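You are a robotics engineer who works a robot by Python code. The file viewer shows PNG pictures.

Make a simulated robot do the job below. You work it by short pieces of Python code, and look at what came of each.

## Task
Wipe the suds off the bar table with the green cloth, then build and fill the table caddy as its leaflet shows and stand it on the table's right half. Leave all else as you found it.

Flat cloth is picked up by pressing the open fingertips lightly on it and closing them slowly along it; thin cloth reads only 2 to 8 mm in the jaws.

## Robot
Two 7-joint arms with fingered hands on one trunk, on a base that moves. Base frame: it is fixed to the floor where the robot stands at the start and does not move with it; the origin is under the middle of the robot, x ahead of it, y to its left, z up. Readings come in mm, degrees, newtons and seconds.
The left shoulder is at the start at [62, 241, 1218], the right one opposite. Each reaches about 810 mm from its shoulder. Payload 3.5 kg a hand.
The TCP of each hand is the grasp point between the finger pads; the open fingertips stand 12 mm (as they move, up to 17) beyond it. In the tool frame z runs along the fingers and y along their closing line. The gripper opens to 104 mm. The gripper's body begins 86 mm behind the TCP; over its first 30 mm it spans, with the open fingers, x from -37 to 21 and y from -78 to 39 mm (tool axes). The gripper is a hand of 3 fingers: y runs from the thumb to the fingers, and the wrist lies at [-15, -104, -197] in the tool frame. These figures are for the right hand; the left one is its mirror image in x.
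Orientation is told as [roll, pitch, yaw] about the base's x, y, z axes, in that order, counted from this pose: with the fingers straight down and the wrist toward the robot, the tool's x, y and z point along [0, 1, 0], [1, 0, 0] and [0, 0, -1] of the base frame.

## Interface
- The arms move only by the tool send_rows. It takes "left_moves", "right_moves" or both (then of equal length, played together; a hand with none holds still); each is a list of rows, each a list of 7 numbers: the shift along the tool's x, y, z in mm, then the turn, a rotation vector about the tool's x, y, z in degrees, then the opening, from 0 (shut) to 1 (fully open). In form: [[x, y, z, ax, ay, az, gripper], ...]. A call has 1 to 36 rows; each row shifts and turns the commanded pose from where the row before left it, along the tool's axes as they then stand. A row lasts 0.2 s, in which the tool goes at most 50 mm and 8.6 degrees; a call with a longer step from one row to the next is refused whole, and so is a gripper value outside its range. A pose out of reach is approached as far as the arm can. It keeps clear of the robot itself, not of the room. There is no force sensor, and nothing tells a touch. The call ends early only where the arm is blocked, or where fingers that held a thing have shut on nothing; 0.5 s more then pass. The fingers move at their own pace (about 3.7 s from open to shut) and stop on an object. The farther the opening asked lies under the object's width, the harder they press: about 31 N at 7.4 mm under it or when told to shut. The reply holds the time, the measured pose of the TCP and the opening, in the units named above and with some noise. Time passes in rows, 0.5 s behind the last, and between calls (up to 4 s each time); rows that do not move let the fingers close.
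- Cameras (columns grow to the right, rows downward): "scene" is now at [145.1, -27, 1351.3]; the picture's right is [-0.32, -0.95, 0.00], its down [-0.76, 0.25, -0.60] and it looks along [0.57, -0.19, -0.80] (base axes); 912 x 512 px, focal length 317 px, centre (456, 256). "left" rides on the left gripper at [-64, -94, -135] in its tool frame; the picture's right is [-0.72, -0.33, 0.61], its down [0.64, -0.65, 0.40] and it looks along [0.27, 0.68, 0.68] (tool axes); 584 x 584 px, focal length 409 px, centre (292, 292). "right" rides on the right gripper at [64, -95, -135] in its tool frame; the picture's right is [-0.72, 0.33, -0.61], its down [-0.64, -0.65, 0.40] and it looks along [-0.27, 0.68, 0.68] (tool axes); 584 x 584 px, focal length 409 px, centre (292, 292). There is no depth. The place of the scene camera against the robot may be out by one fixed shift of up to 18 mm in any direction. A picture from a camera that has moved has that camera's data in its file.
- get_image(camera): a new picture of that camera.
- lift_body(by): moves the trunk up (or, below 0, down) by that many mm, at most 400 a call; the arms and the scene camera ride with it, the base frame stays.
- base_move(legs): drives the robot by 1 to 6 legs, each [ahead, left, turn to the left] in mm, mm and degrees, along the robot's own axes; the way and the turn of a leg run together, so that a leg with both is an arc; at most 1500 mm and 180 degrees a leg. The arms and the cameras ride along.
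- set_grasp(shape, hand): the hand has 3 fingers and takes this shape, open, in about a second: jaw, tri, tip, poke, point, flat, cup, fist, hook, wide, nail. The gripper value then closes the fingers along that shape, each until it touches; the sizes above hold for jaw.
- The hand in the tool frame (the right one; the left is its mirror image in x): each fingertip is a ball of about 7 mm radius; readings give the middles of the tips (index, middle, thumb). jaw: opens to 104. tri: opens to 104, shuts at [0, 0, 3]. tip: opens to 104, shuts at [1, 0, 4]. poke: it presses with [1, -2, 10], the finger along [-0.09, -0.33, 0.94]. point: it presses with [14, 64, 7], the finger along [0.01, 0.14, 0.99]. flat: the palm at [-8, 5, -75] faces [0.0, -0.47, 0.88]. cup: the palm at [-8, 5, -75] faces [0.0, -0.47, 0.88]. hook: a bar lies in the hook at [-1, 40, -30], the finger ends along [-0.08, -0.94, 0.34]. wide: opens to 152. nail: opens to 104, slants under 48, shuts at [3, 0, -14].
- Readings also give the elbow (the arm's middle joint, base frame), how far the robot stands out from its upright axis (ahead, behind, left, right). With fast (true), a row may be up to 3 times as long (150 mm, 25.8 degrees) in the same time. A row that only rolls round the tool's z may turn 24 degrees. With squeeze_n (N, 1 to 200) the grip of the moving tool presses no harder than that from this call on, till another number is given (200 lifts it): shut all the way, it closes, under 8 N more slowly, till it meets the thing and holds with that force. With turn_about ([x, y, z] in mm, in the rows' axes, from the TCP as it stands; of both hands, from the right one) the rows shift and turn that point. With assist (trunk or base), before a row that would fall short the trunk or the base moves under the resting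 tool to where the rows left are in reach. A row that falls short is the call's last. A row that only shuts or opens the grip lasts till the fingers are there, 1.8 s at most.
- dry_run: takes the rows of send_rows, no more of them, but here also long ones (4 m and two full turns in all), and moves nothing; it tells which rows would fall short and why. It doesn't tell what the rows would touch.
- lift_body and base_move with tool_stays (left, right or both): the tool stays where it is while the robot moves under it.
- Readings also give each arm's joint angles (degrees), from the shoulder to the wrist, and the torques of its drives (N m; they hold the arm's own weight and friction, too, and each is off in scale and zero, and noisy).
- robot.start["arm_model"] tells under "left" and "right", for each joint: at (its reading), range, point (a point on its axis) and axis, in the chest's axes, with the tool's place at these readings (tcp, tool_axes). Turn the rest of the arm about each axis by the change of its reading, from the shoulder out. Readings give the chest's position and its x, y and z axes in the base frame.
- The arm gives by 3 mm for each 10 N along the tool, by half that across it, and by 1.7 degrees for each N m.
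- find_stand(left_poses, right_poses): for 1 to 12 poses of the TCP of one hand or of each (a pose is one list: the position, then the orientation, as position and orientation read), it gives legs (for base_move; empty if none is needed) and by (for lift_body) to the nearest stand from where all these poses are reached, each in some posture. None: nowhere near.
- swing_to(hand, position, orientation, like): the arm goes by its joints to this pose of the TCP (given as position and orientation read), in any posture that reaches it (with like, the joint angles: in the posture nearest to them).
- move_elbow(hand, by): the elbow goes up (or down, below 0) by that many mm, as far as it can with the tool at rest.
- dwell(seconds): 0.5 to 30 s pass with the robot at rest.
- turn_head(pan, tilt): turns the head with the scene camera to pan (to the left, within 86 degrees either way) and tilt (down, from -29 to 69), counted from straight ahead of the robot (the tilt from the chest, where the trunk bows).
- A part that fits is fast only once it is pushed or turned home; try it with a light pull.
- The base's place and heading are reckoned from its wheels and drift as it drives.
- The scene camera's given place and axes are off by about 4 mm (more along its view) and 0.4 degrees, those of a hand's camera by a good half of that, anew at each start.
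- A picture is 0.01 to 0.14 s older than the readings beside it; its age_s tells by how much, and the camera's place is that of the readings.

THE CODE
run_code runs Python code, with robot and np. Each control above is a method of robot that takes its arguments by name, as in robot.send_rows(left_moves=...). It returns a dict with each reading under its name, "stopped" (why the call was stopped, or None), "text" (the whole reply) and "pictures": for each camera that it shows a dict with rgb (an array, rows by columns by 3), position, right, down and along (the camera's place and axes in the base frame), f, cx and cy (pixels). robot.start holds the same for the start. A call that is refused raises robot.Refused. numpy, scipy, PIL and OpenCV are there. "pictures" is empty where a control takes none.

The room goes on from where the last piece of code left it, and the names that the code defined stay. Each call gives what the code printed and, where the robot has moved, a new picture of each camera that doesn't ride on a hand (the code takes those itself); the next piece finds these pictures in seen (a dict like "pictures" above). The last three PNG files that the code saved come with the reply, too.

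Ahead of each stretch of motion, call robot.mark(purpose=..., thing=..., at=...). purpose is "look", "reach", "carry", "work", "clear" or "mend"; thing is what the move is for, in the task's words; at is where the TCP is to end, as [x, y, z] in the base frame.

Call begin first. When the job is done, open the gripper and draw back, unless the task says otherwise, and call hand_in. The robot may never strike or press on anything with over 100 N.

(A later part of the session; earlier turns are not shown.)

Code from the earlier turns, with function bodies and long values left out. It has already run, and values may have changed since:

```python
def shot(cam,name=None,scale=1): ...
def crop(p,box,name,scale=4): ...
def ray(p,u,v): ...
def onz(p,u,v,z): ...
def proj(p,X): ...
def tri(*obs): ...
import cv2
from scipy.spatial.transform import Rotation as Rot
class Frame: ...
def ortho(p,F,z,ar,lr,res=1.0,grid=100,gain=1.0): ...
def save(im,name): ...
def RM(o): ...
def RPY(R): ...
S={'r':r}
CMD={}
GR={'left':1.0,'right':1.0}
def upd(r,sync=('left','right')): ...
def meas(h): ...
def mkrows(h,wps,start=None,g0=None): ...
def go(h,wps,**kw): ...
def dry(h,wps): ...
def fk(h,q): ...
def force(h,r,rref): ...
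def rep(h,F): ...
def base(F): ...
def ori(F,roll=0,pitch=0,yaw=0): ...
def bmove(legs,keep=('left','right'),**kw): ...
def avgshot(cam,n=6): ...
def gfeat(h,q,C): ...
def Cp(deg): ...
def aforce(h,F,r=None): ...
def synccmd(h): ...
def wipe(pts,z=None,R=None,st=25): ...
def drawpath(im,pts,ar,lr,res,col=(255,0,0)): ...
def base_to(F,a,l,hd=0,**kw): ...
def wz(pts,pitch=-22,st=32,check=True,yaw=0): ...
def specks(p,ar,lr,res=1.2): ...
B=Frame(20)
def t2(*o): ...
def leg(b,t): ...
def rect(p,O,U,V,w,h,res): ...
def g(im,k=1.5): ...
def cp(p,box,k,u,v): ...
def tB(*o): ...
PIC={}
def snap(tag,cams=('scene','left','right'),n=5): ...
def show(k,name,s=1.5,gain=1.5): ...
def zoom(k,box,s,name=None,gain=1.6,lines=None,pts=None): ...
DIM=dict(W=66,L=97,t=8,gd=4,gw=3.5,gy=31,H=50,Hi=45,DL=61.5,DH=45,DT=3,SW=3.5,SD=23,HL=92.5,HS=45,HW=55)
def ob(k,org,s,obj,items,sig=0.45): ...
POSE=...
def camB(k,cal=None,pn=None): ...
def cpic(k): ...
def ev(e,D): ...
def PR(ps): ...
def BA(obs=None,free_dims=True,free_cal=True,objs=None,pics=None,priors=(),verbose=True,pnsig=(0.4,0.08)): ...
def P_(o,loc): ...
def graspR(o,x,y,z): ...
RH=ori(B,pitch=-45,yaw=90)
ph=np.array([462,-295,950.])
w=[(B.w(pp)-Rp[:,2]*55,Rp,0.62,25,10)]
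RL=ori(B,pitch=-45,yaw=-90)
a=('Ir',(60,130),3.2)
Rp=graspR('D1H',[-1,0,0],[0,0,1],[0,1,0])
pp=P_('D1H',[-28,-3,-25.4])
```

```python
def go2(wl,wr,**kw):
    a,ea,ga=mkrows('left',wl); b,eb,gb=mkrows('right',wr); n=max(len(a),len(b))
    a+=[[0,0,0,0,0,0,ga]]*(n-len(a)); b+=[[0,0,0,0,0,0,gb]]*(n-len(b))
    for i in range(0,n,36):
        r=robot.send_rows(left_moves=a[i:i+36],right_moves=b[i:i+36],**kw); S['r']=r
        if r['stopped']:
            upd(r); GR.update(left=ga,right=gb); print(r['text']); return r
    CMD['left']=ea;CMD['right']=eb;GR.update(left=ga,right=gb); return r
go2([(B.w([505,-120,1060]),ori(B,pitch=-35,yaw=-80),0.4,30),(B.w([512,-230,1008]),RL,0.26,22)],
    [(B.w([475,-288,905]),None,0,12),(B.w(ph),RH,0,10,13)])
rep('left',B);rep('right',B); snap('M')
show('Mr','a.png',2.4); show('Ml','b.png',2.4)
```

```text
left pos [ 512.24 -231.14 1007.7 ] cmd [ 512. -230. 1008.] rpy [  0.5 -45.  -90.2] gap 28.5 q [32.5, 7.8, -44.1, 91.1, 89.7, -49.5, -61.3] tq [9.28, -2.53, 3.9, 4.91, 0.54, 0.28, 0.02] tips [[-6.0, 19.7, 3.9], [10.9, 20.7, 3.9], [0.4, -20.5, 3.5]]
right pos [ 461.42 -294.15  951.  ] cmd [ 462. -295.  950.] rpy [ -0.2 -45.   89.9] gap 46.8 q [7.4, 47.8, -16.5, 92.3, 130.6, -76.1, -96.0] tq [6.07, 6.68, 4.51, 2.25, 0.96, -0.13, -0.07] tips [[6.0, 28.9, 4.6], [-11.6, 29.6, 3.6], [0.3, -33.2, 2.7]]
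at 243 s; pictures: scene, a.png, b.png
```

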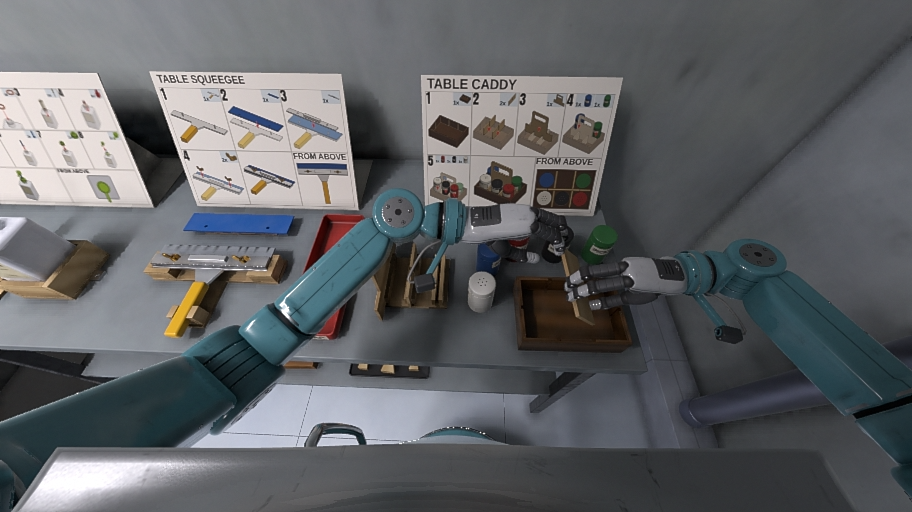

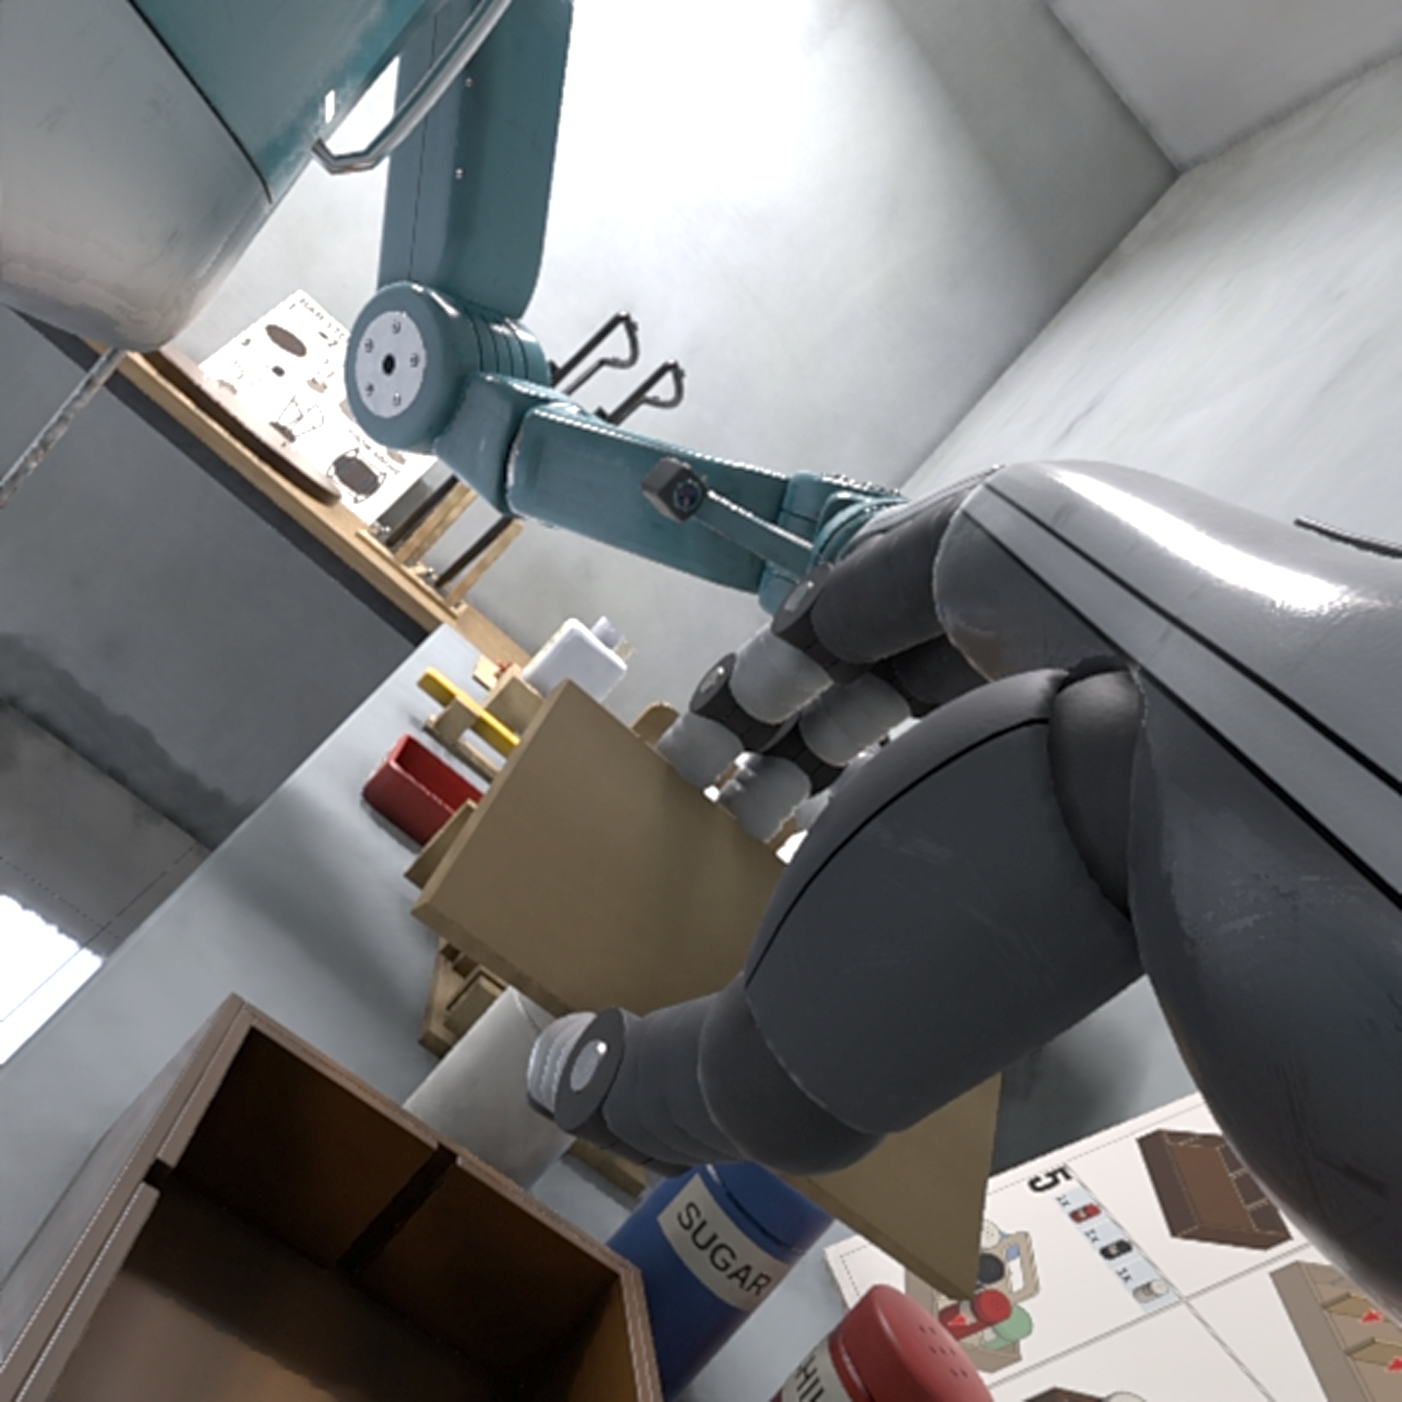

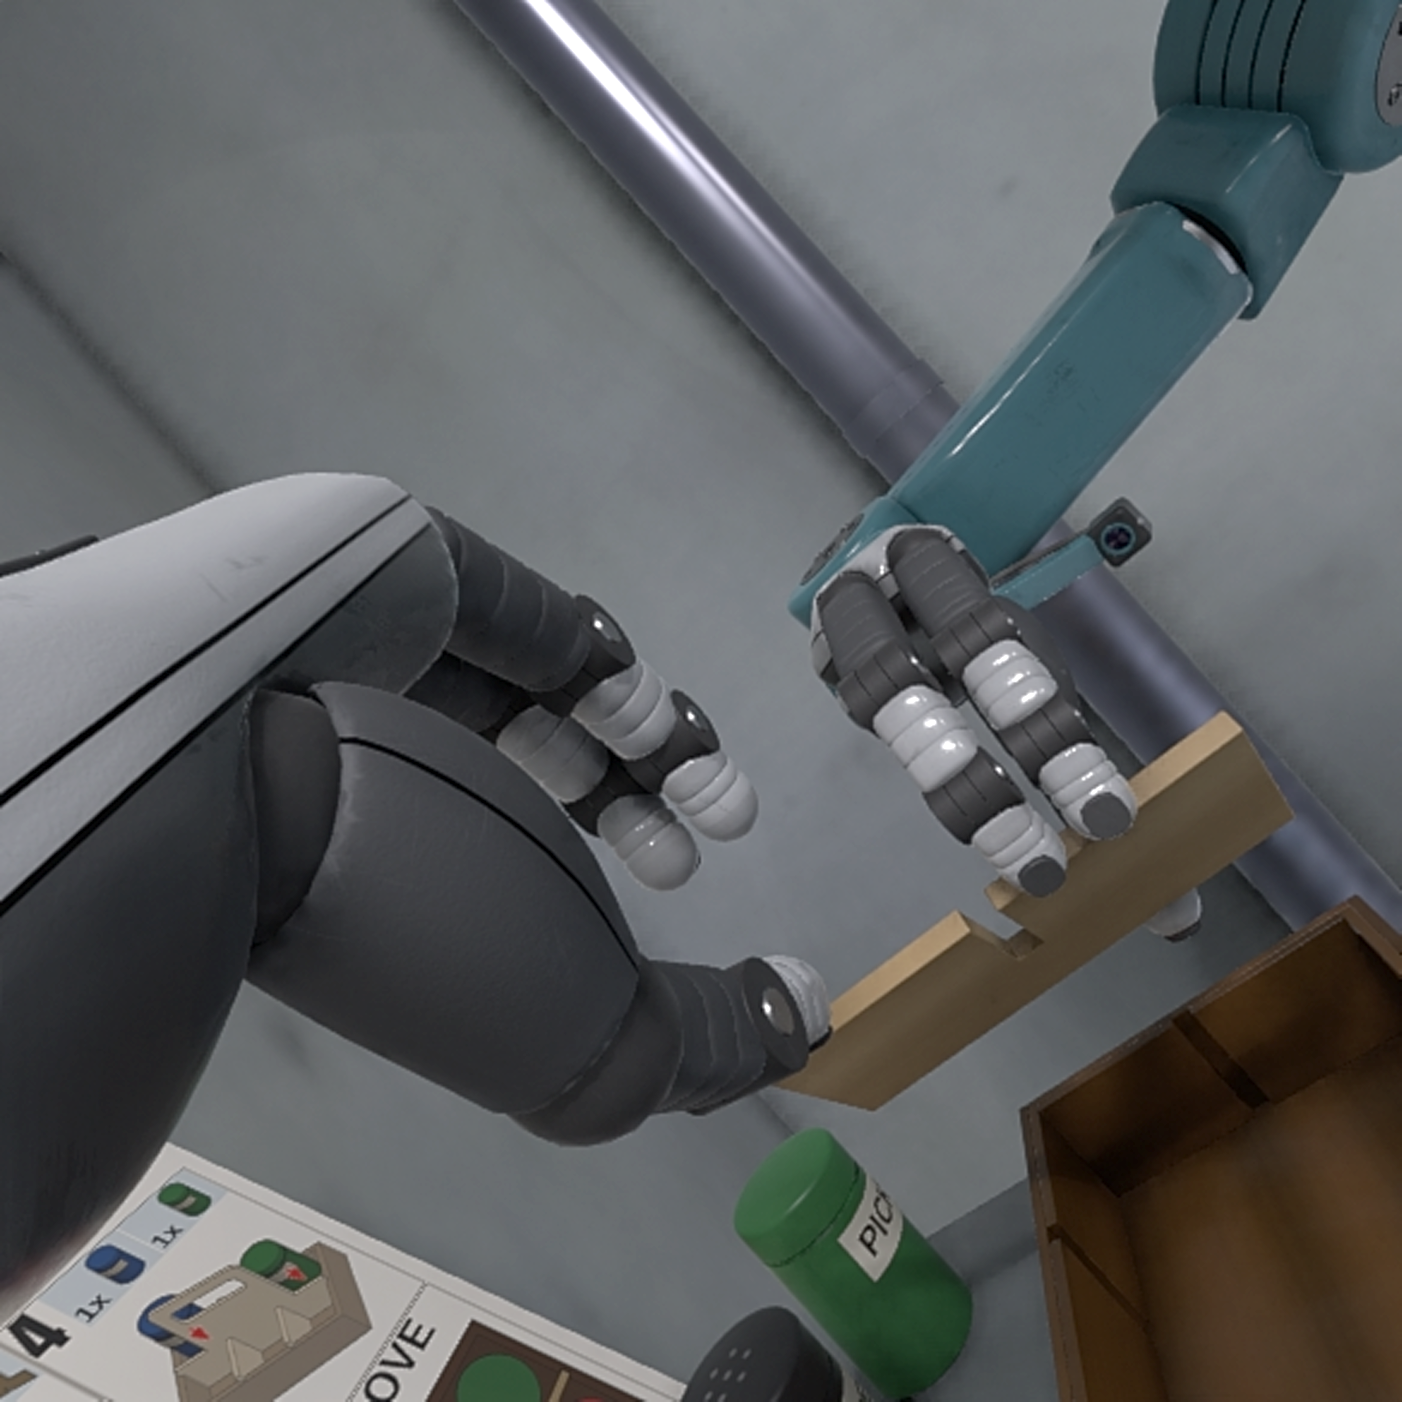

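```python
k=1402/584
a=('Ml',(0,0),k)
ob(*a,'D1M',[('-DL,-DT,0',1224,711),('-DL,DT,0',1243,731),('-DL,DT,-DH',1294,816),('DL,DT,-DH',875,1110),('SW,-DT,0',956,910),('SW,DT,0',972,932),('-SW,-DT,0',984,891),('-SW,DT,0',1000,911),('SW,DT,-SD',1019,960)])
ob(*a,'BOX',[('-W,-L,0',1356,896),('W,-L,0',1020,1110),('W-t,-L+t,0',1039,1113),('gw,-L+t,0',1173,1026),('-gw,-L+t,0',1192,1014),('W-t,-gy-gw,0',1055,1224),('W-t,-gy+gw,0',1058,1239)],0.6)
ob(*a,'black',[('',726,1367)],0.5)
a=('Mr',(0,0),k)
ob(*a,'D1M',[('-DL,-DT,0',569,679),('-DL,DT,-DH',411,912),('-DL,-DT,-DH',427,904),('DL,-DT,-DH',978,1293)],0.6)
ob(*a,'BOX',[('-W,L,0',235,992),('-W+t,L-t,0',251,1026),('W-t,L-t,0',619,1274),('W,L,0',641,1269),('-W+t,gy+gw,0',173,1168),('-W+t,gy-gw,0',160,1192),('-gw,L-t,0',436,1150),('gw,L-t,0',456,1164)],0.6)
ob(*a,'lf1',[('',823,1248)],0.7)
ob('Dl',(0,0),1.5,'lf1',[('',677,296)],0.8)
POSE['D1M']=[490,-275,965,-45,0,0]
BA()
```

```text
rms px 0.3812774175024063
P BOX [ 492.05 -311.87  849.55   -0.11   -0.07   -1.67] +- [0.39 0.37 0.71 0.08 0.08 0.08]
P D1 [572.8  -56.54 859.65   0.52  -0.37  -2.39] +- [0.53 0.54 0.81 0.28 0.18 0.18]
P D1G [571.29 -64.05 953.84  -2.24   1.67  -5.03] +- [0.55 0.57 0.89 0.29 0.23 0.21]
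P D1H [ 478.04 -241.16  844.36  -75.41  -19.41   50.69] +- [0.41 0.46 0.78 0.56 0.3  0.19]
P D1M [ 489.42 -274.73  964.54  -45.71   -0.44    0.96] +- [0.48 0.6  0.76 0.3  0.14 0.22]
P D2 [574.94  -0.82 858.92  -0.18  -0.47  -2.99] +- [0.59 0.76 0.92 0.41 0.21 0.31]
P HP [577.24  51.99 809.46  -0.74  -0.7   -3.39] +- [0.72 1.22 1.18 1.12 0.24 0.43]
P black [ 645.94 -315.23  886.6 ] +- [0.71 0.52 0.9 ]
P lf1 [777.08 -14.96 804.94] +- [1.26 0.86 1.19]
P lf2 [ 757.22 -433.75  812.03] +- [3.34 1.57 4.31]
P red [ 651.26 -225.21  885.34] +- [1.17 0.64 1.36]
P rk2 [631.72 -78.54 808.12] +- [1.39 1.07 2.03]
P white [ 529.06 -143.39  884.24] +- [0.46 0.44 0.78]
N Ar [-0.2   0.29 -0.13 -0.08 -0.08 -0.04] +- [0.4  0.41 0.4  0.08 0.08 0.08]
N As [-0.09  0.05 -0.02 -0.01 -0.04  0.  ] +- [0.39 0.39 0.4  0.06 0.07 0.08]
N Br [ 0.41 -0.13  0.37  0.11  0.02 -0.15] +- [0.34 0.33 0.35 0.05 0.06 0.06]
N Cr [-0.51 -0.15 -0.2  -0.01  0.02  0.03] +- [0.32 0.27 0.25 0.05 0.06 0.05]
N Dl [ 0.03 -0.04 -0.02  0.02  0.02 -0.  ] +- [0.39 0.39 0.4  0.08 0.07 0.08]
N Dr [-0.19 -0.16  0.23 -0.03 -0.01  0.03] +- [0.29 0.3  0.3  0.06 0.06 0.06]
N Er [ 0.12  0.25  0.25 -0.01  0.03  0.04] +- [0.29 0.31 0.34 0.06 0.07 0.06]
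N Gr [ 0.32 -0.15 -0.4   0.03  0.04  0.05] +- [0.33 0.32 0.34 0.06 0.06 0.07]
N Hr [ 0.2   0.1  -0.28  0.07  0.01 -0.05] +- [0.3  0.28 0.29 0.07 0.07 0.06]
N Hs [ 0.1  -0.04  0.02  0.01  0.04  0.01] +- [0.39 0.39 0.4  0.07 0.07 0.08]
N Ir [-0.26  0.21  0.21 -0.05 -0.04  0.  ] +- [0.35 0.36 0.34 0.07 0.07 0.07]
N Ml [-0.01  0.06  0.05 -0.   -0.02  0.  ] +- [0.39 0.39 0.4  0.07 0.07 0.08]
N Mr [ 0.07 -0.22 -0.04 -0.02  0.01  0.05] +- [0.31 0.34 0.36 0.07 0.06 0.07]
C right [-0.29  0.46  1.66 -0.02  0.03 -0.03] +- [0.66 0.45 0.64 0.08 0.08 0.08]
C scene [ 6.21  9.98 -4.61  0.09 -0.15  0.29] +- [2.44 2.54 1.59 0.22 0.22 0.13]
C left [ 0.63  0.49  1.41  0.17 -0.06  0.02] +- [1.   1.1  0.87 0.16 0.13 0.13]
{'W': 67.64, 'L': 97.7, 't': 7.67, 'gd': 3.71, 'gw': 3.48, 'gy': 30.92, 'H': 47.82, 'Hi': 39.92, 'DL': 62.85, 'DH': 51.27, 'DT': 2.86, 'SW': 3.51, 'SD': 26.62, 'HL': 92.63, 'HS': 50.82, 'HW': 54.16}
  out ('Hr', 'BOX', '-W+t,L-t,0') [-0.54 -1.39]
  out ('Hs', 'D1H', 'DL,-DT,0') [ 1.89 -0.38]
at 243 s; pictures: none, as the robot has not moved
```

```python
def tc(*o): return tri(*[(cpic(kk),u/k,v/k) for kk,u,v in o])
print('R index PIP face',tc(('Ml',1015,630),('Mr',800,598)),'R mid phalanx',tc(('Ml',925,735),('Mr',855,722)),'R mid PIP',tc(('Ml',880,685),('Mr',915,685)))
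Rl=graspR('D1M',[1,0,0],[0,-1,0],[0,0,-1]); pl=P_('D1M',[25,0,-16]); print(pl,RPY(Rl))
go('left',[(B.w(pl)-Rl[:,2]*35,Rl,0.22,14),(B.w(pl),Rl,0.2,9)]); rep('left',B); rep('right',B)
snap('N',('left','right'),3)
save(g(np.hstack([cv2.resize(PIC[kk]['rgb'],None,fx=1.4,fy=1.4) for kk in ('Nl','Nr')])),'a.png')
```

```text
R index PIP face (array([ 445.41, -292.08, 1003.22]), [0.6, 0.6]) R mid phalanx (array([ 473.53, -281.36,  997.49]), [1.8, 1.8]) R mid PIP (array([ 474.76, -286.8 , 1010.52]), [2.6, 2.6])
[ 514.7  -285.76  953.56] [  0.63 -45.71 -69.49]
left pos [ 515.3  -287.05  953.7 ] cmd [ 514.7  -285.76  953.56] rpy [  1.1 -45.5 -90. ] gap 20.6 q [32.3, -1.8, -46.9, 74.0, 93.4, -45.4, -76.3] tq [9.97, -4.36, 2.72, 5.26, 0.6, 0.15, 0.03] tips [[-6.1, 17.7, 3.4], [11.0, 16.5, 4.2], [-0.3, -19.4, 2.9]]
right pos [ 461.45 -294.38  950.7 ] cmd [ 462. -295.  950.] rpy [ -0.2 -45.   89.9] gap 46.8 q [7.5, 47.8, -16.5, 92.3, 130.5, -76.1, -96.0] tq [5.72, 6.81, 4.83, 2.66, 1.03, -0.01, 0.02] tips [[6.0, 28.9, 4.6], [-11.6, 29.6, 3.6], [0.3, -33.2, 2.7]]
at 245 s; pictures: scene, a.png
```

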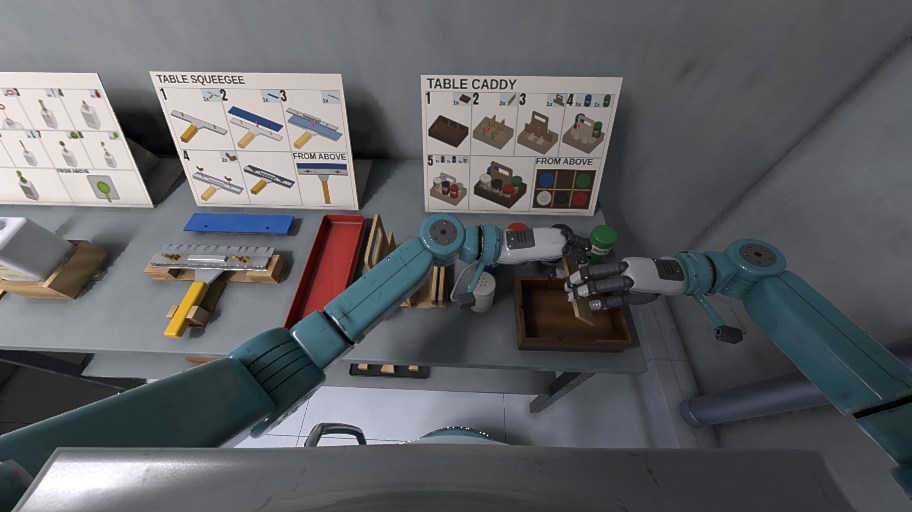

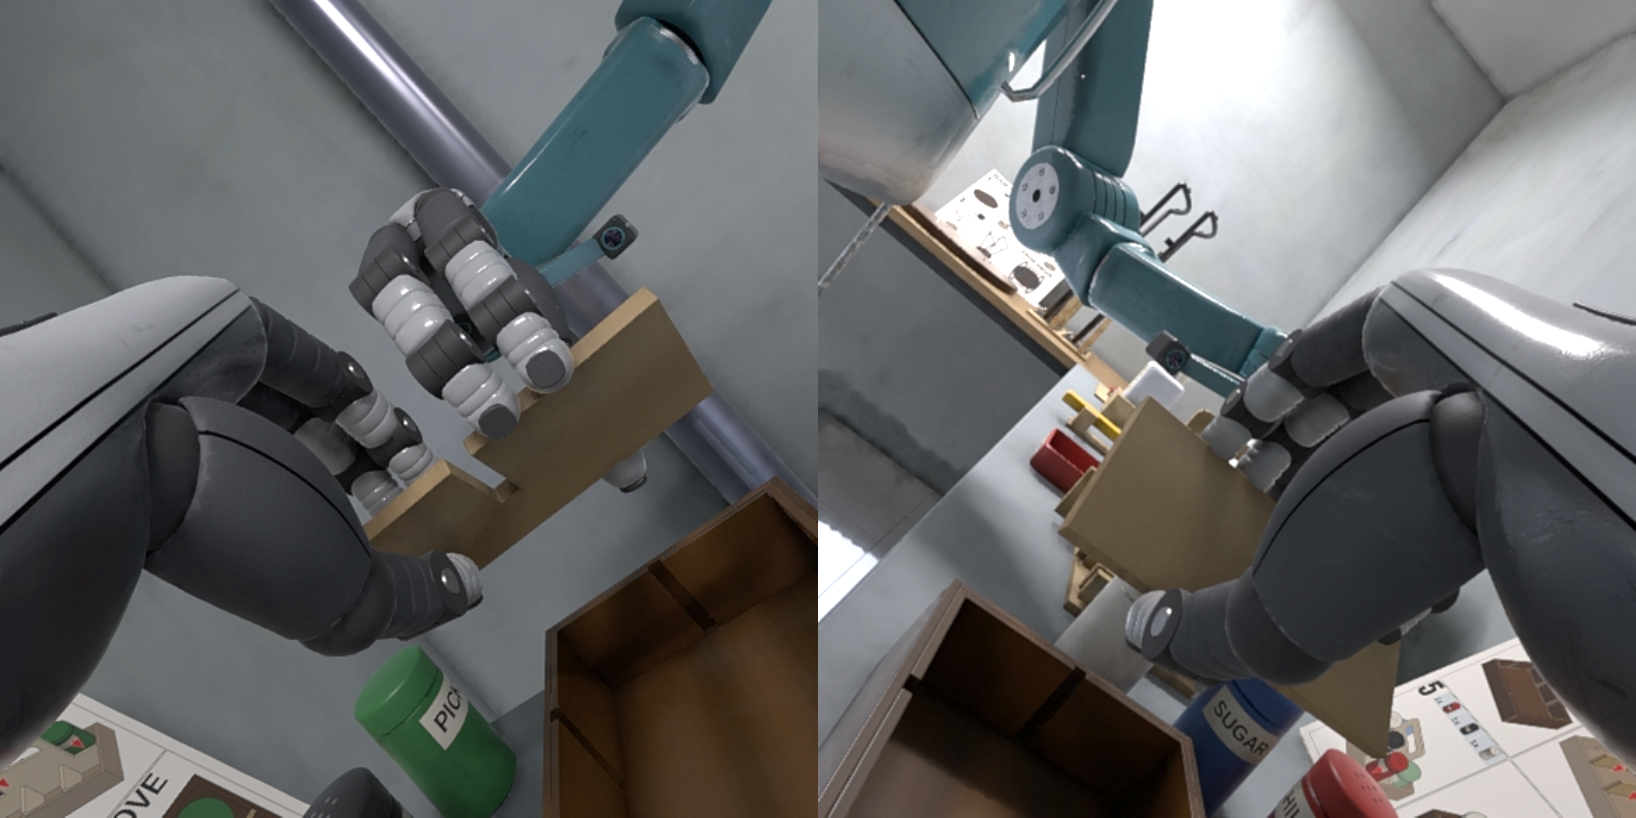

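```python
go('left',[(None,None,0.0,10,1),(None,None,0,10,2)],squeeze_n=10); rep('left',B); rep('right',B)
for i in range(3):
    S['r']=robot.dwell(seconds=1.5); print(S['r']['clock'],S['r']['left_finger_gap'],S['r']['left_fingertips'],S['r']['right_finger_gap'],S['r']['right_fingertips'])
snap('O',('left','right'),3)
save(g(np.hstack([cv2.resize(PIC[kk]['rgb'],None,fx=1.4,fy=1.4) for kk in ('Ol','Or')])),'a.png')
```

```text
left pos [ 515.24 -286.93  953.7 ] cmd [ 514.7  -285.76  953.56] rpy [  1.2 -45.5 -90.1] gap 0.2 q [32.2, -1.7, -46.9, 74.1, 93.3, -45.4, -76.3] tq [9.86, -5.46, 3.11, 5.22, 0.81, 0.15, 0.02] tips [[-6.6, 8.3, 4.4], [10.9, 7.1, 5.3], [0.4, -8.6, 3.4]]
right pos [ 461.41 -294.47  951.  ] cmd [ 462. -295.  950.] rpy [ -0.2 -45.   89.9] gap 46.5 q [7.4, 47.8, -16.5, 92.3, 130.6, -76.1, -96.0] tq [5.67, 7.04, 4.42, 2.42, 0.89, -0.05, -0.02] tips [[6.0, 28.9, 4.6], [-11.6, 29.6, 3.6], [1.5, -32.9, 3.5]]
248.3 0.2 [[-4.7, 7.2, 4.2], [10.9, 6.8, 3.7], [-0.2, -8.8, 3.9]] 46.1 [[6.5, 30.2, 3.6], [-11.6, 29.6, 3.6], [-0.3, -33.0, 2.9]]
249.8 0.2 [[-4.7, 7.2, 4.2], [10.9, 6.8, 3.7], [-0.2, -8.8, 3.9]] 46.1 [[6.5, 30.2, 3.6], [-11.6, 29.6, 3.6], [-0.3, -33.0, 2.9]]
251.3 0.2 [[-4.7, 7.2, 4.2], [10.9, 6.8, 3.7], [-0.2, -8.8, 3.9]] 46.1 [[6.5, 30.2, 3.6], [-11.6, 29.6, 3.6], [-0.3, -33.0, 2.9]]
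at 251 s; pictures: scene, a.png
```

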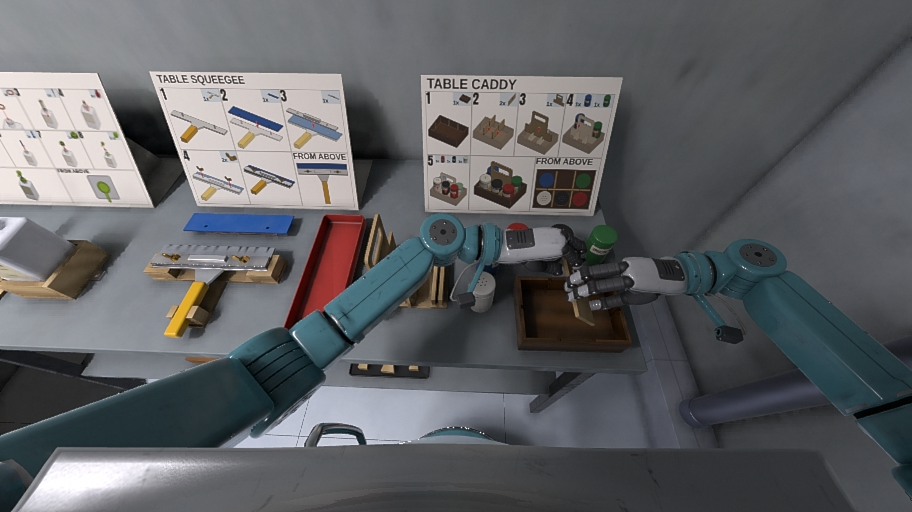

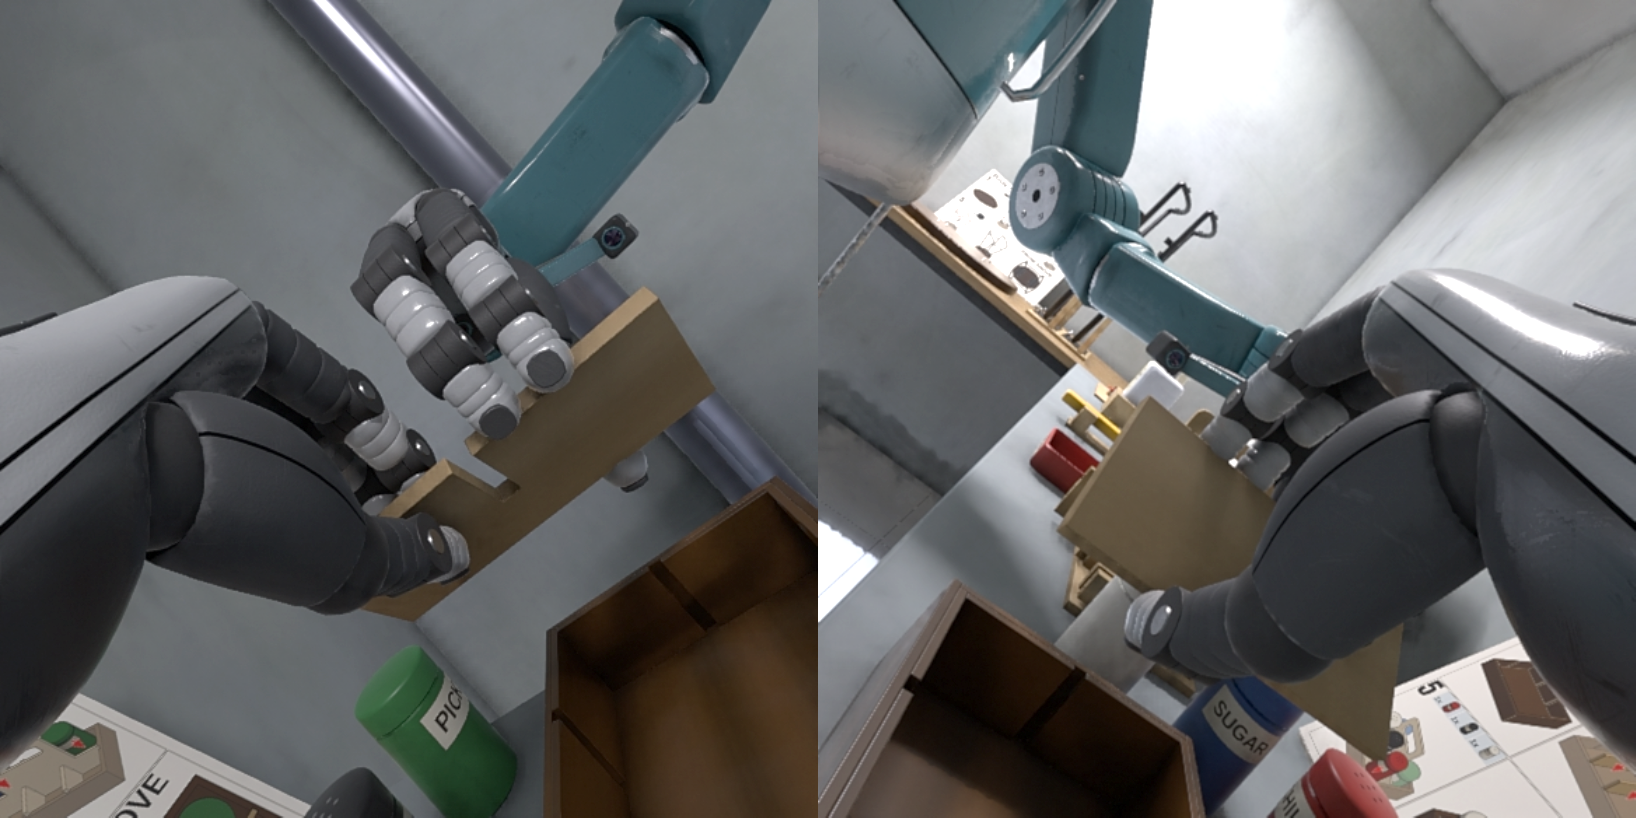

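```python
robot.mark(purpose="clear",thing="first divider (right hand lets go)",at=B.w([560,-440,955]).tolist())
go('right',[(None,None,0.68,10,1),(None,None,0.68,10,1)])
pr,Rr=CMD['right']
go('right',[(pr-Rr[:,2]*50,None,0.66,14),(B.w([560,-440,955]),ori(B,yaw=52),0.3,22)]); rep('left',B); rep('right',B)
snap('P',('left',),2)
tp=P_('BOX',[25,DIM['gy'],35+14]); Rb=ori(B,yaw=-90+POSE['BOX'][5])
robot.mark(purpose="carry",thing="first divider",at=B.w(P_('BOX',[25,DIM['gy'],-5])).tolist())
if S['r']['left_fingertips'][0][1]-S['r']['left_fingertips'][2][1]>13.5:
    go('left',[(B.w(tp+[0,0,18]),Rb,0,10,9),(B.w(tp),None,0,7)]); rep('left',B)
snap('Q')
zoom('Ql',(200,190,584,584),3.6,'a.png',2); zoom('Qr',(0,120,330,520),3.6,'b.png',1.8); show('Pl','c.png',1)
```

```text
left pos [ 515.3  -287.05  953.9 ] cmd [ 514.7  -285.76  953.56] rpy [  1.1 -45.5 -90. ] gap 0.2 q [32.3, -1.8, -46.9, 74.1, 93.3, -45.4, -76.3] tq [9.97, -5.39, 3.26, 4.79, 0.79, 0.07, -0.02] tips [[-5.4, 7.6, 4.3], [11.8, 6.0, 4.3], [-0.9, -9.2, 3.3]]
right pos [ 559.75 -439.77  954.9 ] cmd [ 560. -440.  955.] rpy [ 0.1 -0.1 52.2] gap 34.5 q [25.2, 66.4, -26.9, 100.2, 89.7, -59.2, -38.3] tq [6.88, 8.44, 6.38, 1.38, 0.45, 0.52, -0.07] tips [[5.1, 22.4, 2.6], [-10.8, 24.6, 4.3], [0.6, -23.5, 2.9]]
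left pos [ 518.83 -282.91  898.5 ] cmd [ 517.88 -281.61  898.52] rpy [  0.1   0.  -91.5] gap 0.2 q [64.6, -9.4, -84.6, 61.2, 75.3, -50.6, -27.4] tq [11.73, -4.56, 6.78, 2.34, 0.29, 0.36, -0.05] tips [[-5.7, 8.6, 4.2], [11.8, 6.0, 4.3], [-1.0, -7.2, 4.1]]
at 259 s; pictures: scene, a.png, b.png, c.png
```

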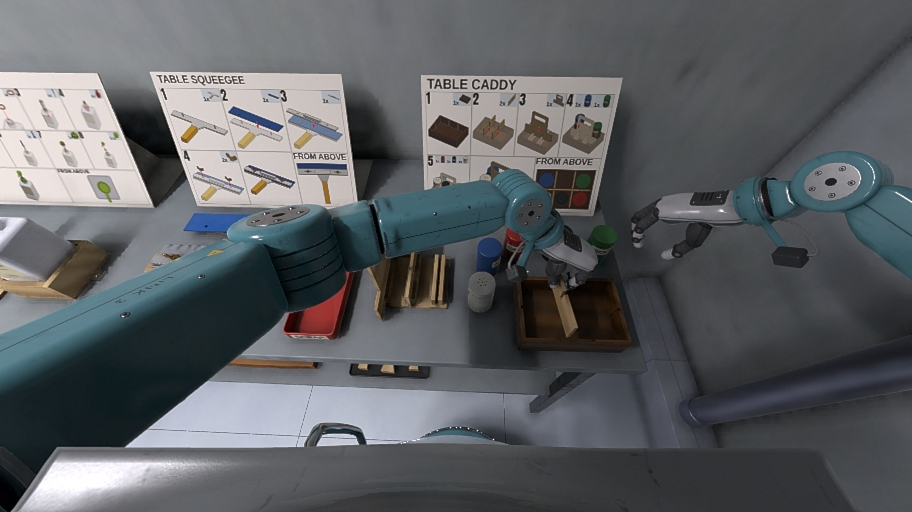

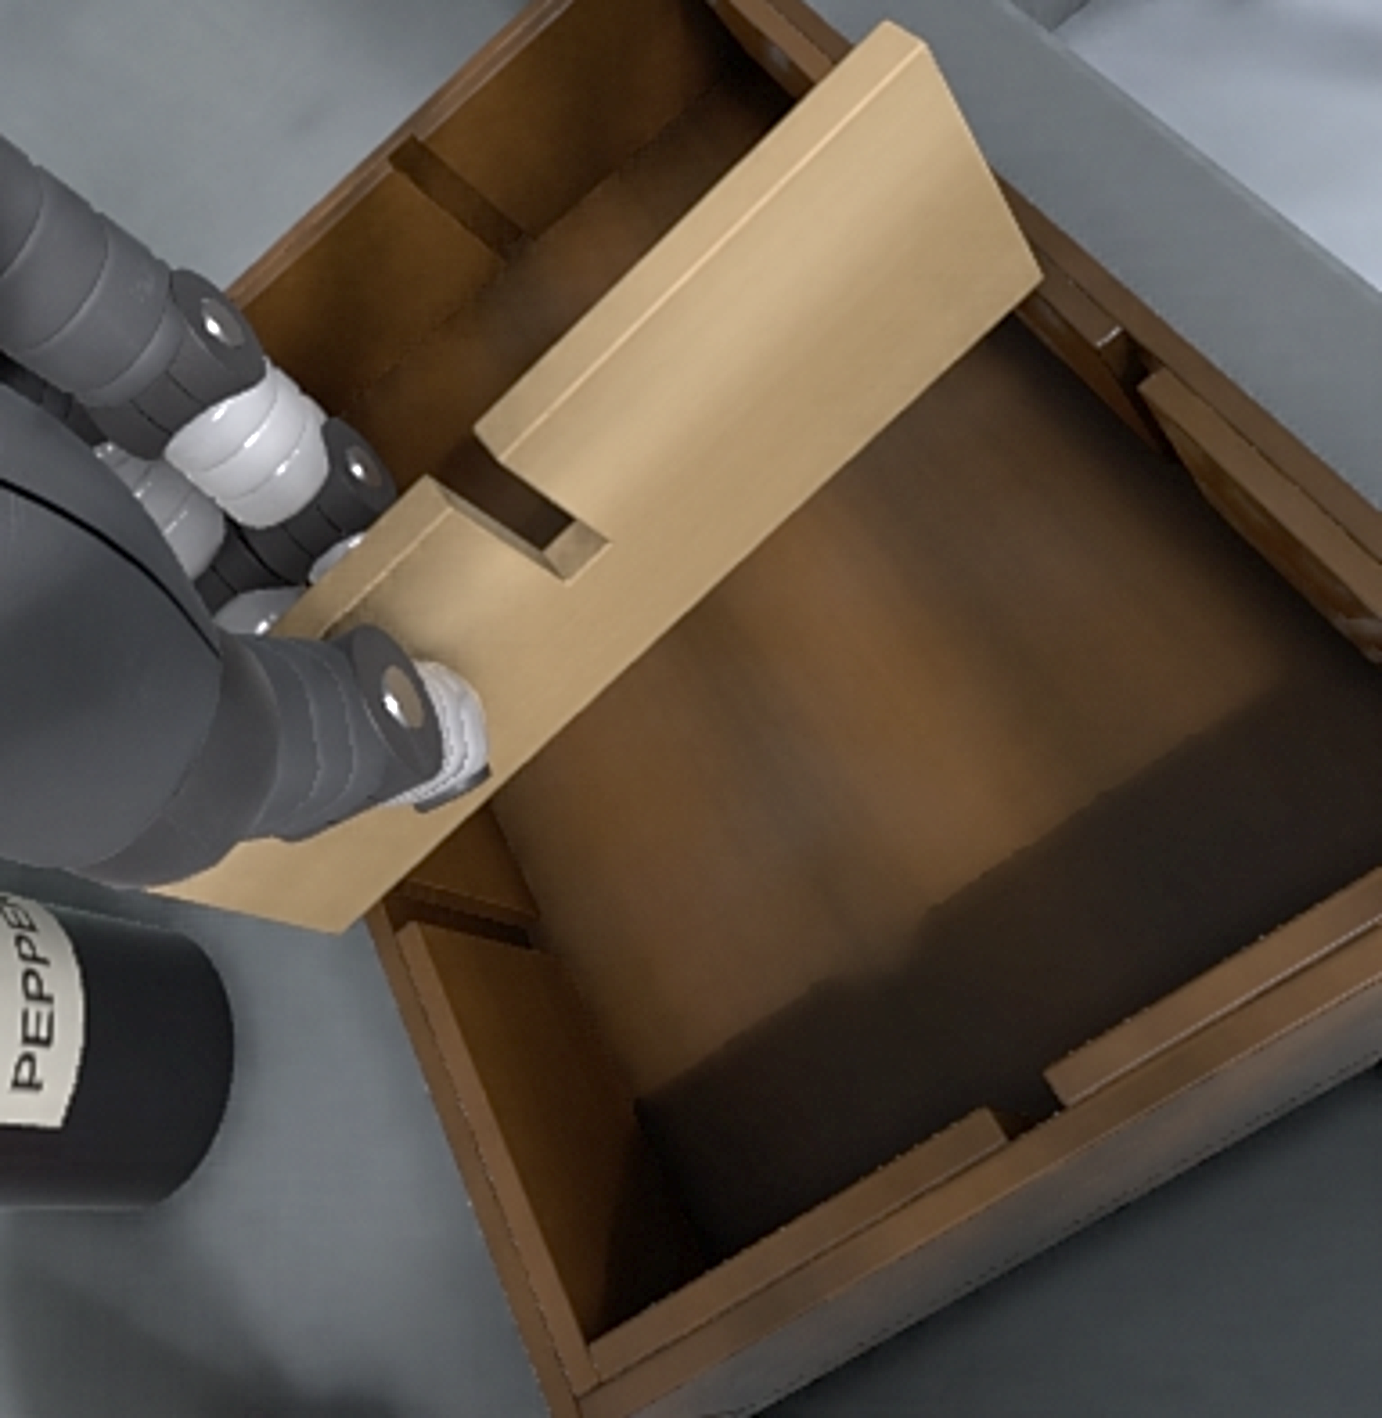

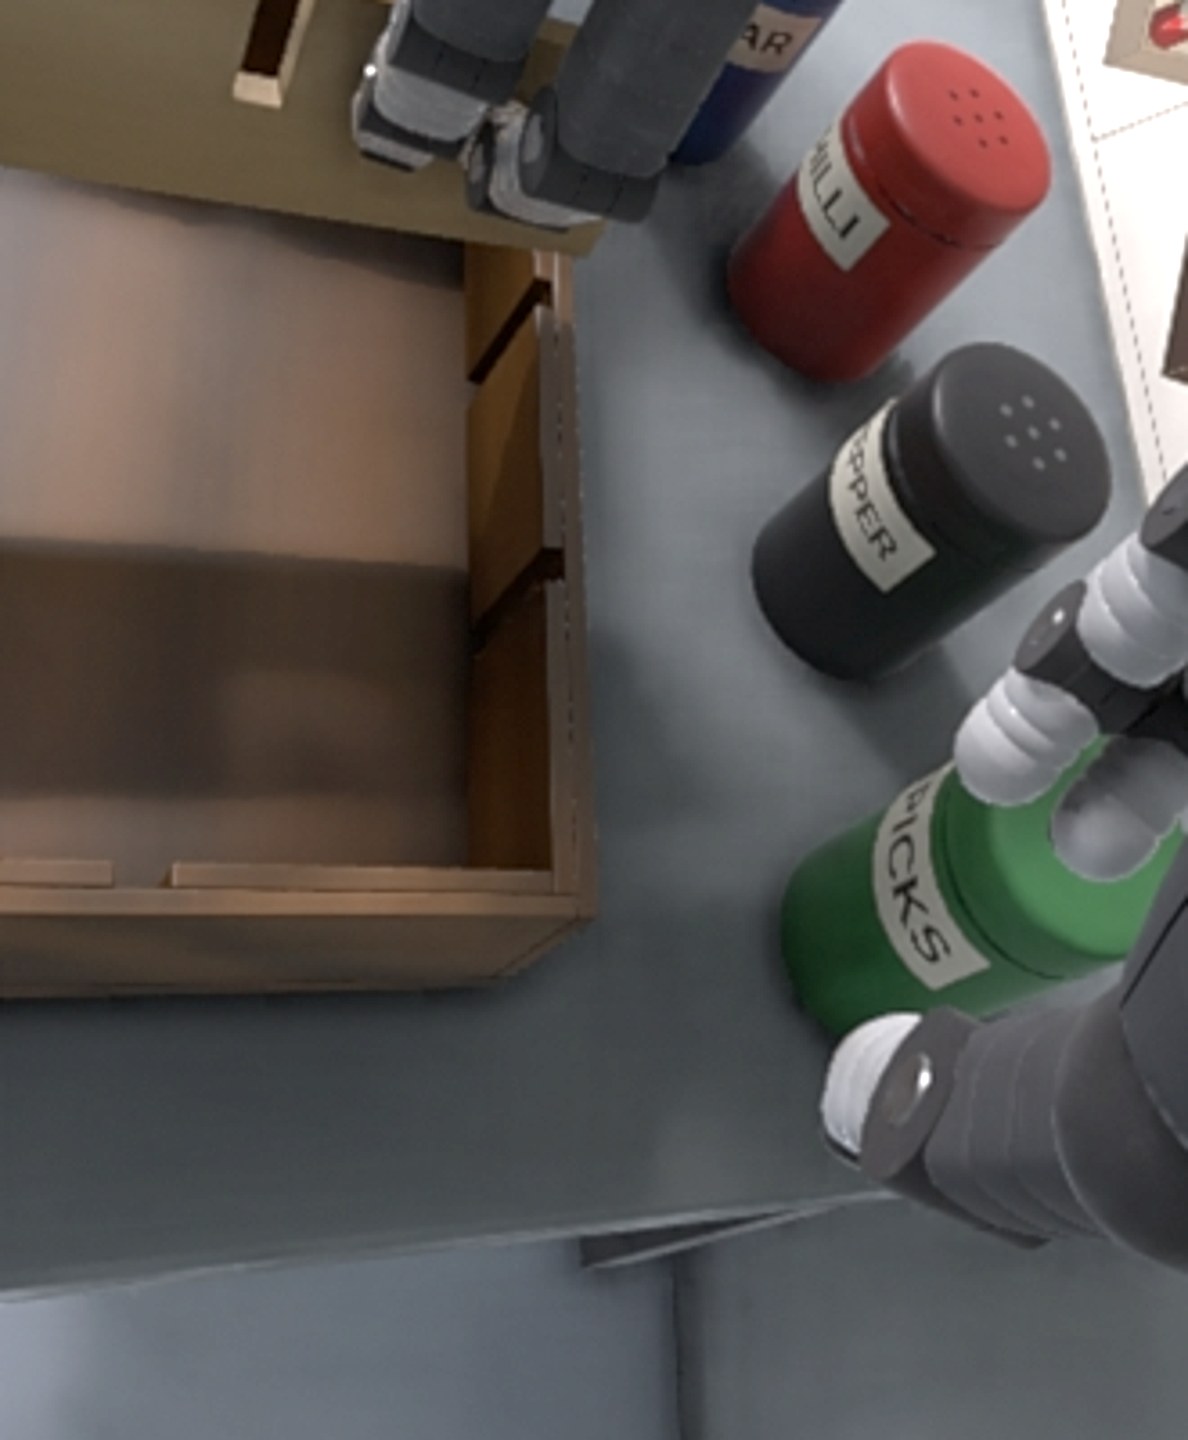

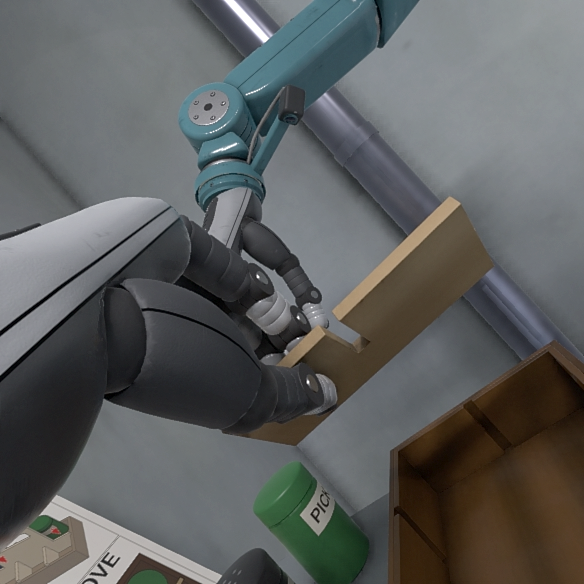

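```python
a=('Ql',(200,190),1382/384)
ob(*a,'D1Q',[('-DL,-DT,0',888,18),('-DL,DT,0',925,40),('-DL,DT,-DH',1045,278),('DL,DT,-DH',341,935),('SW,-DT,0',426,475),('SW,DT,0',451,505),('-SW,-DT,0',473,428),('-SW,DT,0',498,459),('SW,DT,-SD',566,581),('-SW,DT,-SD',610,541)])
ob(*a,'BOX',[('gw,-L+t,0',386,163),('-gw,-L+t,0',418,139),('-W+t,gy-gw,0',1099,350),('-W+t-gd,gy-gw,0',1124,330),('-W+t,gy+gw,0',1138,388),('-W+t-gd,gy+gw,0',1164,367),('W-t,gy+gw,0',413,921),('W-t+gd,gy+gw,0',394,934),('W-t,L-t,0',588,1342),('gw,L-t,0',984,1107),('gw,L-t+gd,0',1008,1141),('-gw,L-t,0',1042,1074),('-gw,L-t+gd,0',1066,1108)])
a=('Qr',(0,120),3.6)
ob(*a,'D1Q',[('DL,-DT,-DH',585,257),('SW,-DT,-SD',282,109),('-SW,-DT,-SD',233,98)])
ob(*a,'BOX',[('W-t,gy+gw,0',535,279),('W-t+gd,gy+gw,0',552,281),('W-t+gd,gy-gw,0',553,307),('W-t,-gy+gw,0',544,548),('W-t+gd,-gy+gw,0',564,548),('W-t+gd,-gy-gw,0',565,579),('W,-L,0',598,918),('W-t,-L+t,0',552,871),('gw,-L+t,0',173,864),('gw,-L+t-gd,0',172,887),('-gw,-L+t,0',113,862),('-gw,-L+t-gd,0',112,886)])
ob(*a,'red',[('',978,118)],0.3);ob(*a,'black',[('',1034,433)],0.3)
POSE['D1Q']=[493,-283,915,0,0,4]
import time; t0=time.time(); BA(verbose=True); print(time.time()-t0)
def rel(o,box='BOX'):
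    Rb_=PR(POSE[box]); return Rb_.T@(np.array(POSE[o][:3])-POSE[box][:3]),Rb_.T@PR(POSE[o])
def ends(o,box='BOX'):
    t,R=rel(o,box); print(o,'rpy',Rot.from_matrix(R).as_euler('xyz',degrees=True),'near',t+R@[-DIM['DL'],0,-DIM['DH']],'far',t+R@[DIM['DL'],0,-DIM['DH']])
ends('D1Q')
```

```text
rms px 0.4021376440886059
P BOX [ 492.02 -312.    850.01   -0.16   -0.1    -1.65] +- [0.36 0.33 0.6  0.08 0.08 0.07]
P D1 [572.88 -56.55 859.59   0.41  -0.39  -2.38] +- [0.5  0.5  0.68 0.27 0.17 0.17]
P D1G [571.32 -64.02 953.85  -2.35   1.65  -5.03] +- [0.51 0.53 0.78 0.28 0.23 0.2 ]
P D1H [ 478.01 -241.23  844.72  -75.45  -19.32   50.76] +- [0.39 0.42 0.68 0.56 0.29 0.18]
P D1M [ 489.16 -275.25  965.02  -45.59   -0.42    1.15] +- [0.44 0.51 0.6  0.28 0.13 0.2 ]
P D1Q [ 492.48 -285.08  912.69   -1.67   -2.23    5.93] +- [0.39 0.39 0.62 0.28 0.17 0.15]
P D2 [575.03  -0.82 858.8   -0.31  -0.48  -3.01] +- [0.55 0.71 0.8  0.4  0.21 0.3 ]
P HP [577.31  51.92 809.29  -0.71  -0.72  -3.41] +- [0.68 1.2  1.1  1.12 0.24 0.42]
P black [ 646.61 -315.91  886.31] +- [0.59 0.46 0.69]
P lf1 [777.07 -15.08 805.07] +- [1.22 0.83 1.09]
P lf2 [ 757.65 -434.25  811.83] +- [3.31 1.53 4.27]
P red [ 651.24 -225.33  885.09] +- [0.71 0.62 0.8 ]
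P rk2 [631.81 -78.62 808.15] +- [1.38 1.05 1.99]
P white [ 529.1  -143.42  884.26] +- [0.43 0.41 0.67]
N Ar [-0.14  0.25 -0.09 -0.08 -0.05 -0.03] +- [0.38 0.4  0.39 0.08 0.07 0.08]
N As [-0.08  0.05 -0.02 -0.01 -0.04  0.  ] +- [0.39 0.39 0.4  0.06 0.07 0.08]
N Br [ 0.46 -0.14  0.3   0.13  0.02 -0.15] +- [0.33 0.32 0.3  0.05 0.06 0.06]
N Cr [-0.51 -0.16 -0.3  -0.01  0.02  0.03] +- [0.31 0.26 0.24 0.05 0.06 0.05]
N Dl [-0.01 -0.12 -0.02  0.05  0.   -0.02] +- [0.39 0.4  0.4  0.08 0.07 0.08]
N Dr [-0.22 -0.12  0.22 -0.03 -0.03  0.02] +- [0.29 0.3  0.3  0.06 0.06 0.06]
N Er [ 0.07  0.35  0.26 -0.01  0.02  0.04] +- [0.29 0.31 0.34 0.06 0.06 0.06]
N Gr [ 0.29 -0.12 -0.41  0.03  0.03  0.05] +- [0.32 0.32 0.34 0.06 0.06 0.07]
N Hr [ 0.23  0.11 -0.37  0.08  0.01 -0.06] +- [0.3  0.28 0.29 0.07 0.07 0.06]
N Hs [ 0.09 -0.04  0.02  0.01  0.03  0.01] +- [0.39 0.39 0.4  0.06 0.07 0.08]
N Ir [-0.16  0.12  0.18 -0.04 -0.03  0.01] +- [0.34 0.34 0.33 0.07 0.07 0.07]
N Ml [-0.37  0.06 -0.06  0.   -0.11  0.  ] +- [0.4  0.36 0.37 0.07 0.09 0.07]
N Mr [ 0.12 -0.33 -0.03 -0.    0.01  0.05] +- [0.3  0.34 0.35 0.06 0.06 0.07]
N Ql [ 0.45  0.02  0.12 -0.06  0.11  0.02] +- [0.41 0.35 0.37 0.07 0.09 0.07]
N Qr [-0.15  0.05  0.23 -0.05  0.   -0.  ] +- [0.33 0.33 0.32 0.06 0.06 0.06]
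C right [-0.25  0.28  1.7  -0.06  0.04 -0.06] +- [0.59 0.4  0.54 0.08 0.08 0.07]
C scene [ 5.97  9.97 -4.81  0.09 -0.12  0.26] +- [2.42 2.52 1.49 0.22 0.22 0.13]
C left [ 1.24 -0.86  2.13 -0.03 -0.03  0.04] +- [0.77 0.68 0.58 0.12 0.11 0.09]
{'W': 67.59, 'L': 97.59, 't': 7.7, 'gd': 3.71, 'gw': 3.52, 'gy': 30.91, 'H': 47.89, 'Hi': 39.89, 'DL': 62.88, 'DH': 51.25, 'DT': 2.81, 'SW': 3.52, 'SD': 26.51, 'HL': 92.62, 'HS': 50.91, 'HW': 54.15}
  out ('Cr', 'black', '') [0.72 1.5 ]
  out ('Hr', 'BOX', '-W+t,L-t,0') [-0.57 -1.35]
  out ('Hs', 'D1H', 'DL,-DT,0') [ 1.85 -0.38]
  out ('Mr', 'D1M', '-DL,-DT,0') [-0.61 -1.32]
  out ('Ql', 'BOX', 'gw,-L+t,0') [1.42 0.27]
  out ('Ql', 'BOX', 'W-t,L-t,0') [-0.82  1.45]
  out ('Qr', 'BOX', 'W-t+gd,-gy-gw,0') [-0.36  1.26]
3.351087808609009
D1Q rpy [-1.49 -2.15  7.57] near [-60.41  17.39   9.2 ] far [64.16 33.95 13.92]
at 259 s; pictures: none, as the robot has not moved
```

```python
def place_pose(h,o,tloc,Rloc=np.eye(3),box='BOX',use='meas'):
    """hand pose (world) that brings object o to the pose (tloc,Rloc) in the box frame"""
    p,R=meas(h) if use=='meas' else CMD[h]; p=B.l(p); R=B.R.T@R
    Rt=PR(POSE[box])@Rloc; tt=P_(box,tloc); Q=Rt@PR(POSE[o]).T
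    return B.w(tt+Q@(p-np.array(POSE[o][:3]))),B.R@Q@R
def carry_pose(h,o,r0,r1):
    p0,Ra=B.l(r0[h+'_position']),B.R.T@RM(r0[h+'_orientation']); p1,Rc=B.l(r1[h+'_position']),B.R.T@RM(r1[h+'_orientation']); Q=Rc@Ra.T
    return np.array([*(p1+Q@(np.array(POSE[o][:3])-p0)),*Rot.from_matrix(Q@PR(POSE[o])).as_euler('xyz',degrees=True)])
p,R=place_pose('left','D1Q',[0,DIM['gy'],DIM['DH']+3.5])
go('left',[(p,R,0,4,4)]); rep('left',B)
snap('R',('left','right')); POSE['D1R']=carry_pose('left','D1Q',PIC['Ql']['r'],S['r']); ends('D1R')
zoom('Rl',(250,200,570,520),4.5,'a.png',2); zoom('Rr',(0,110,220,300),6,'b.png',1.8);
```

```text
left pos [ 518.7 -281.8  888.7] cmd [ 518.69 -281.85  889.5 ] rpy [ -1.9   1.2 -99.2] gap 0.2 q [66.3, -14.1, -86.0, 49.6, 88.1, -53.6, -44.2] tq [12.6, -3.6, 5.88, 2.45, 0.38, 0.22, 0.0] tips [[-5.7, 8.6, 4.2], [11.8, 6.0, 4.3], [-1.0, -7.2, 4.1]]
D1R rpy [-0.06 -0.3  -0.13] near [-62.68  31.13   2.23] far [63.07 30.84  2.9 ]
at 260 s; pictures: scene, a.png, b.png
```

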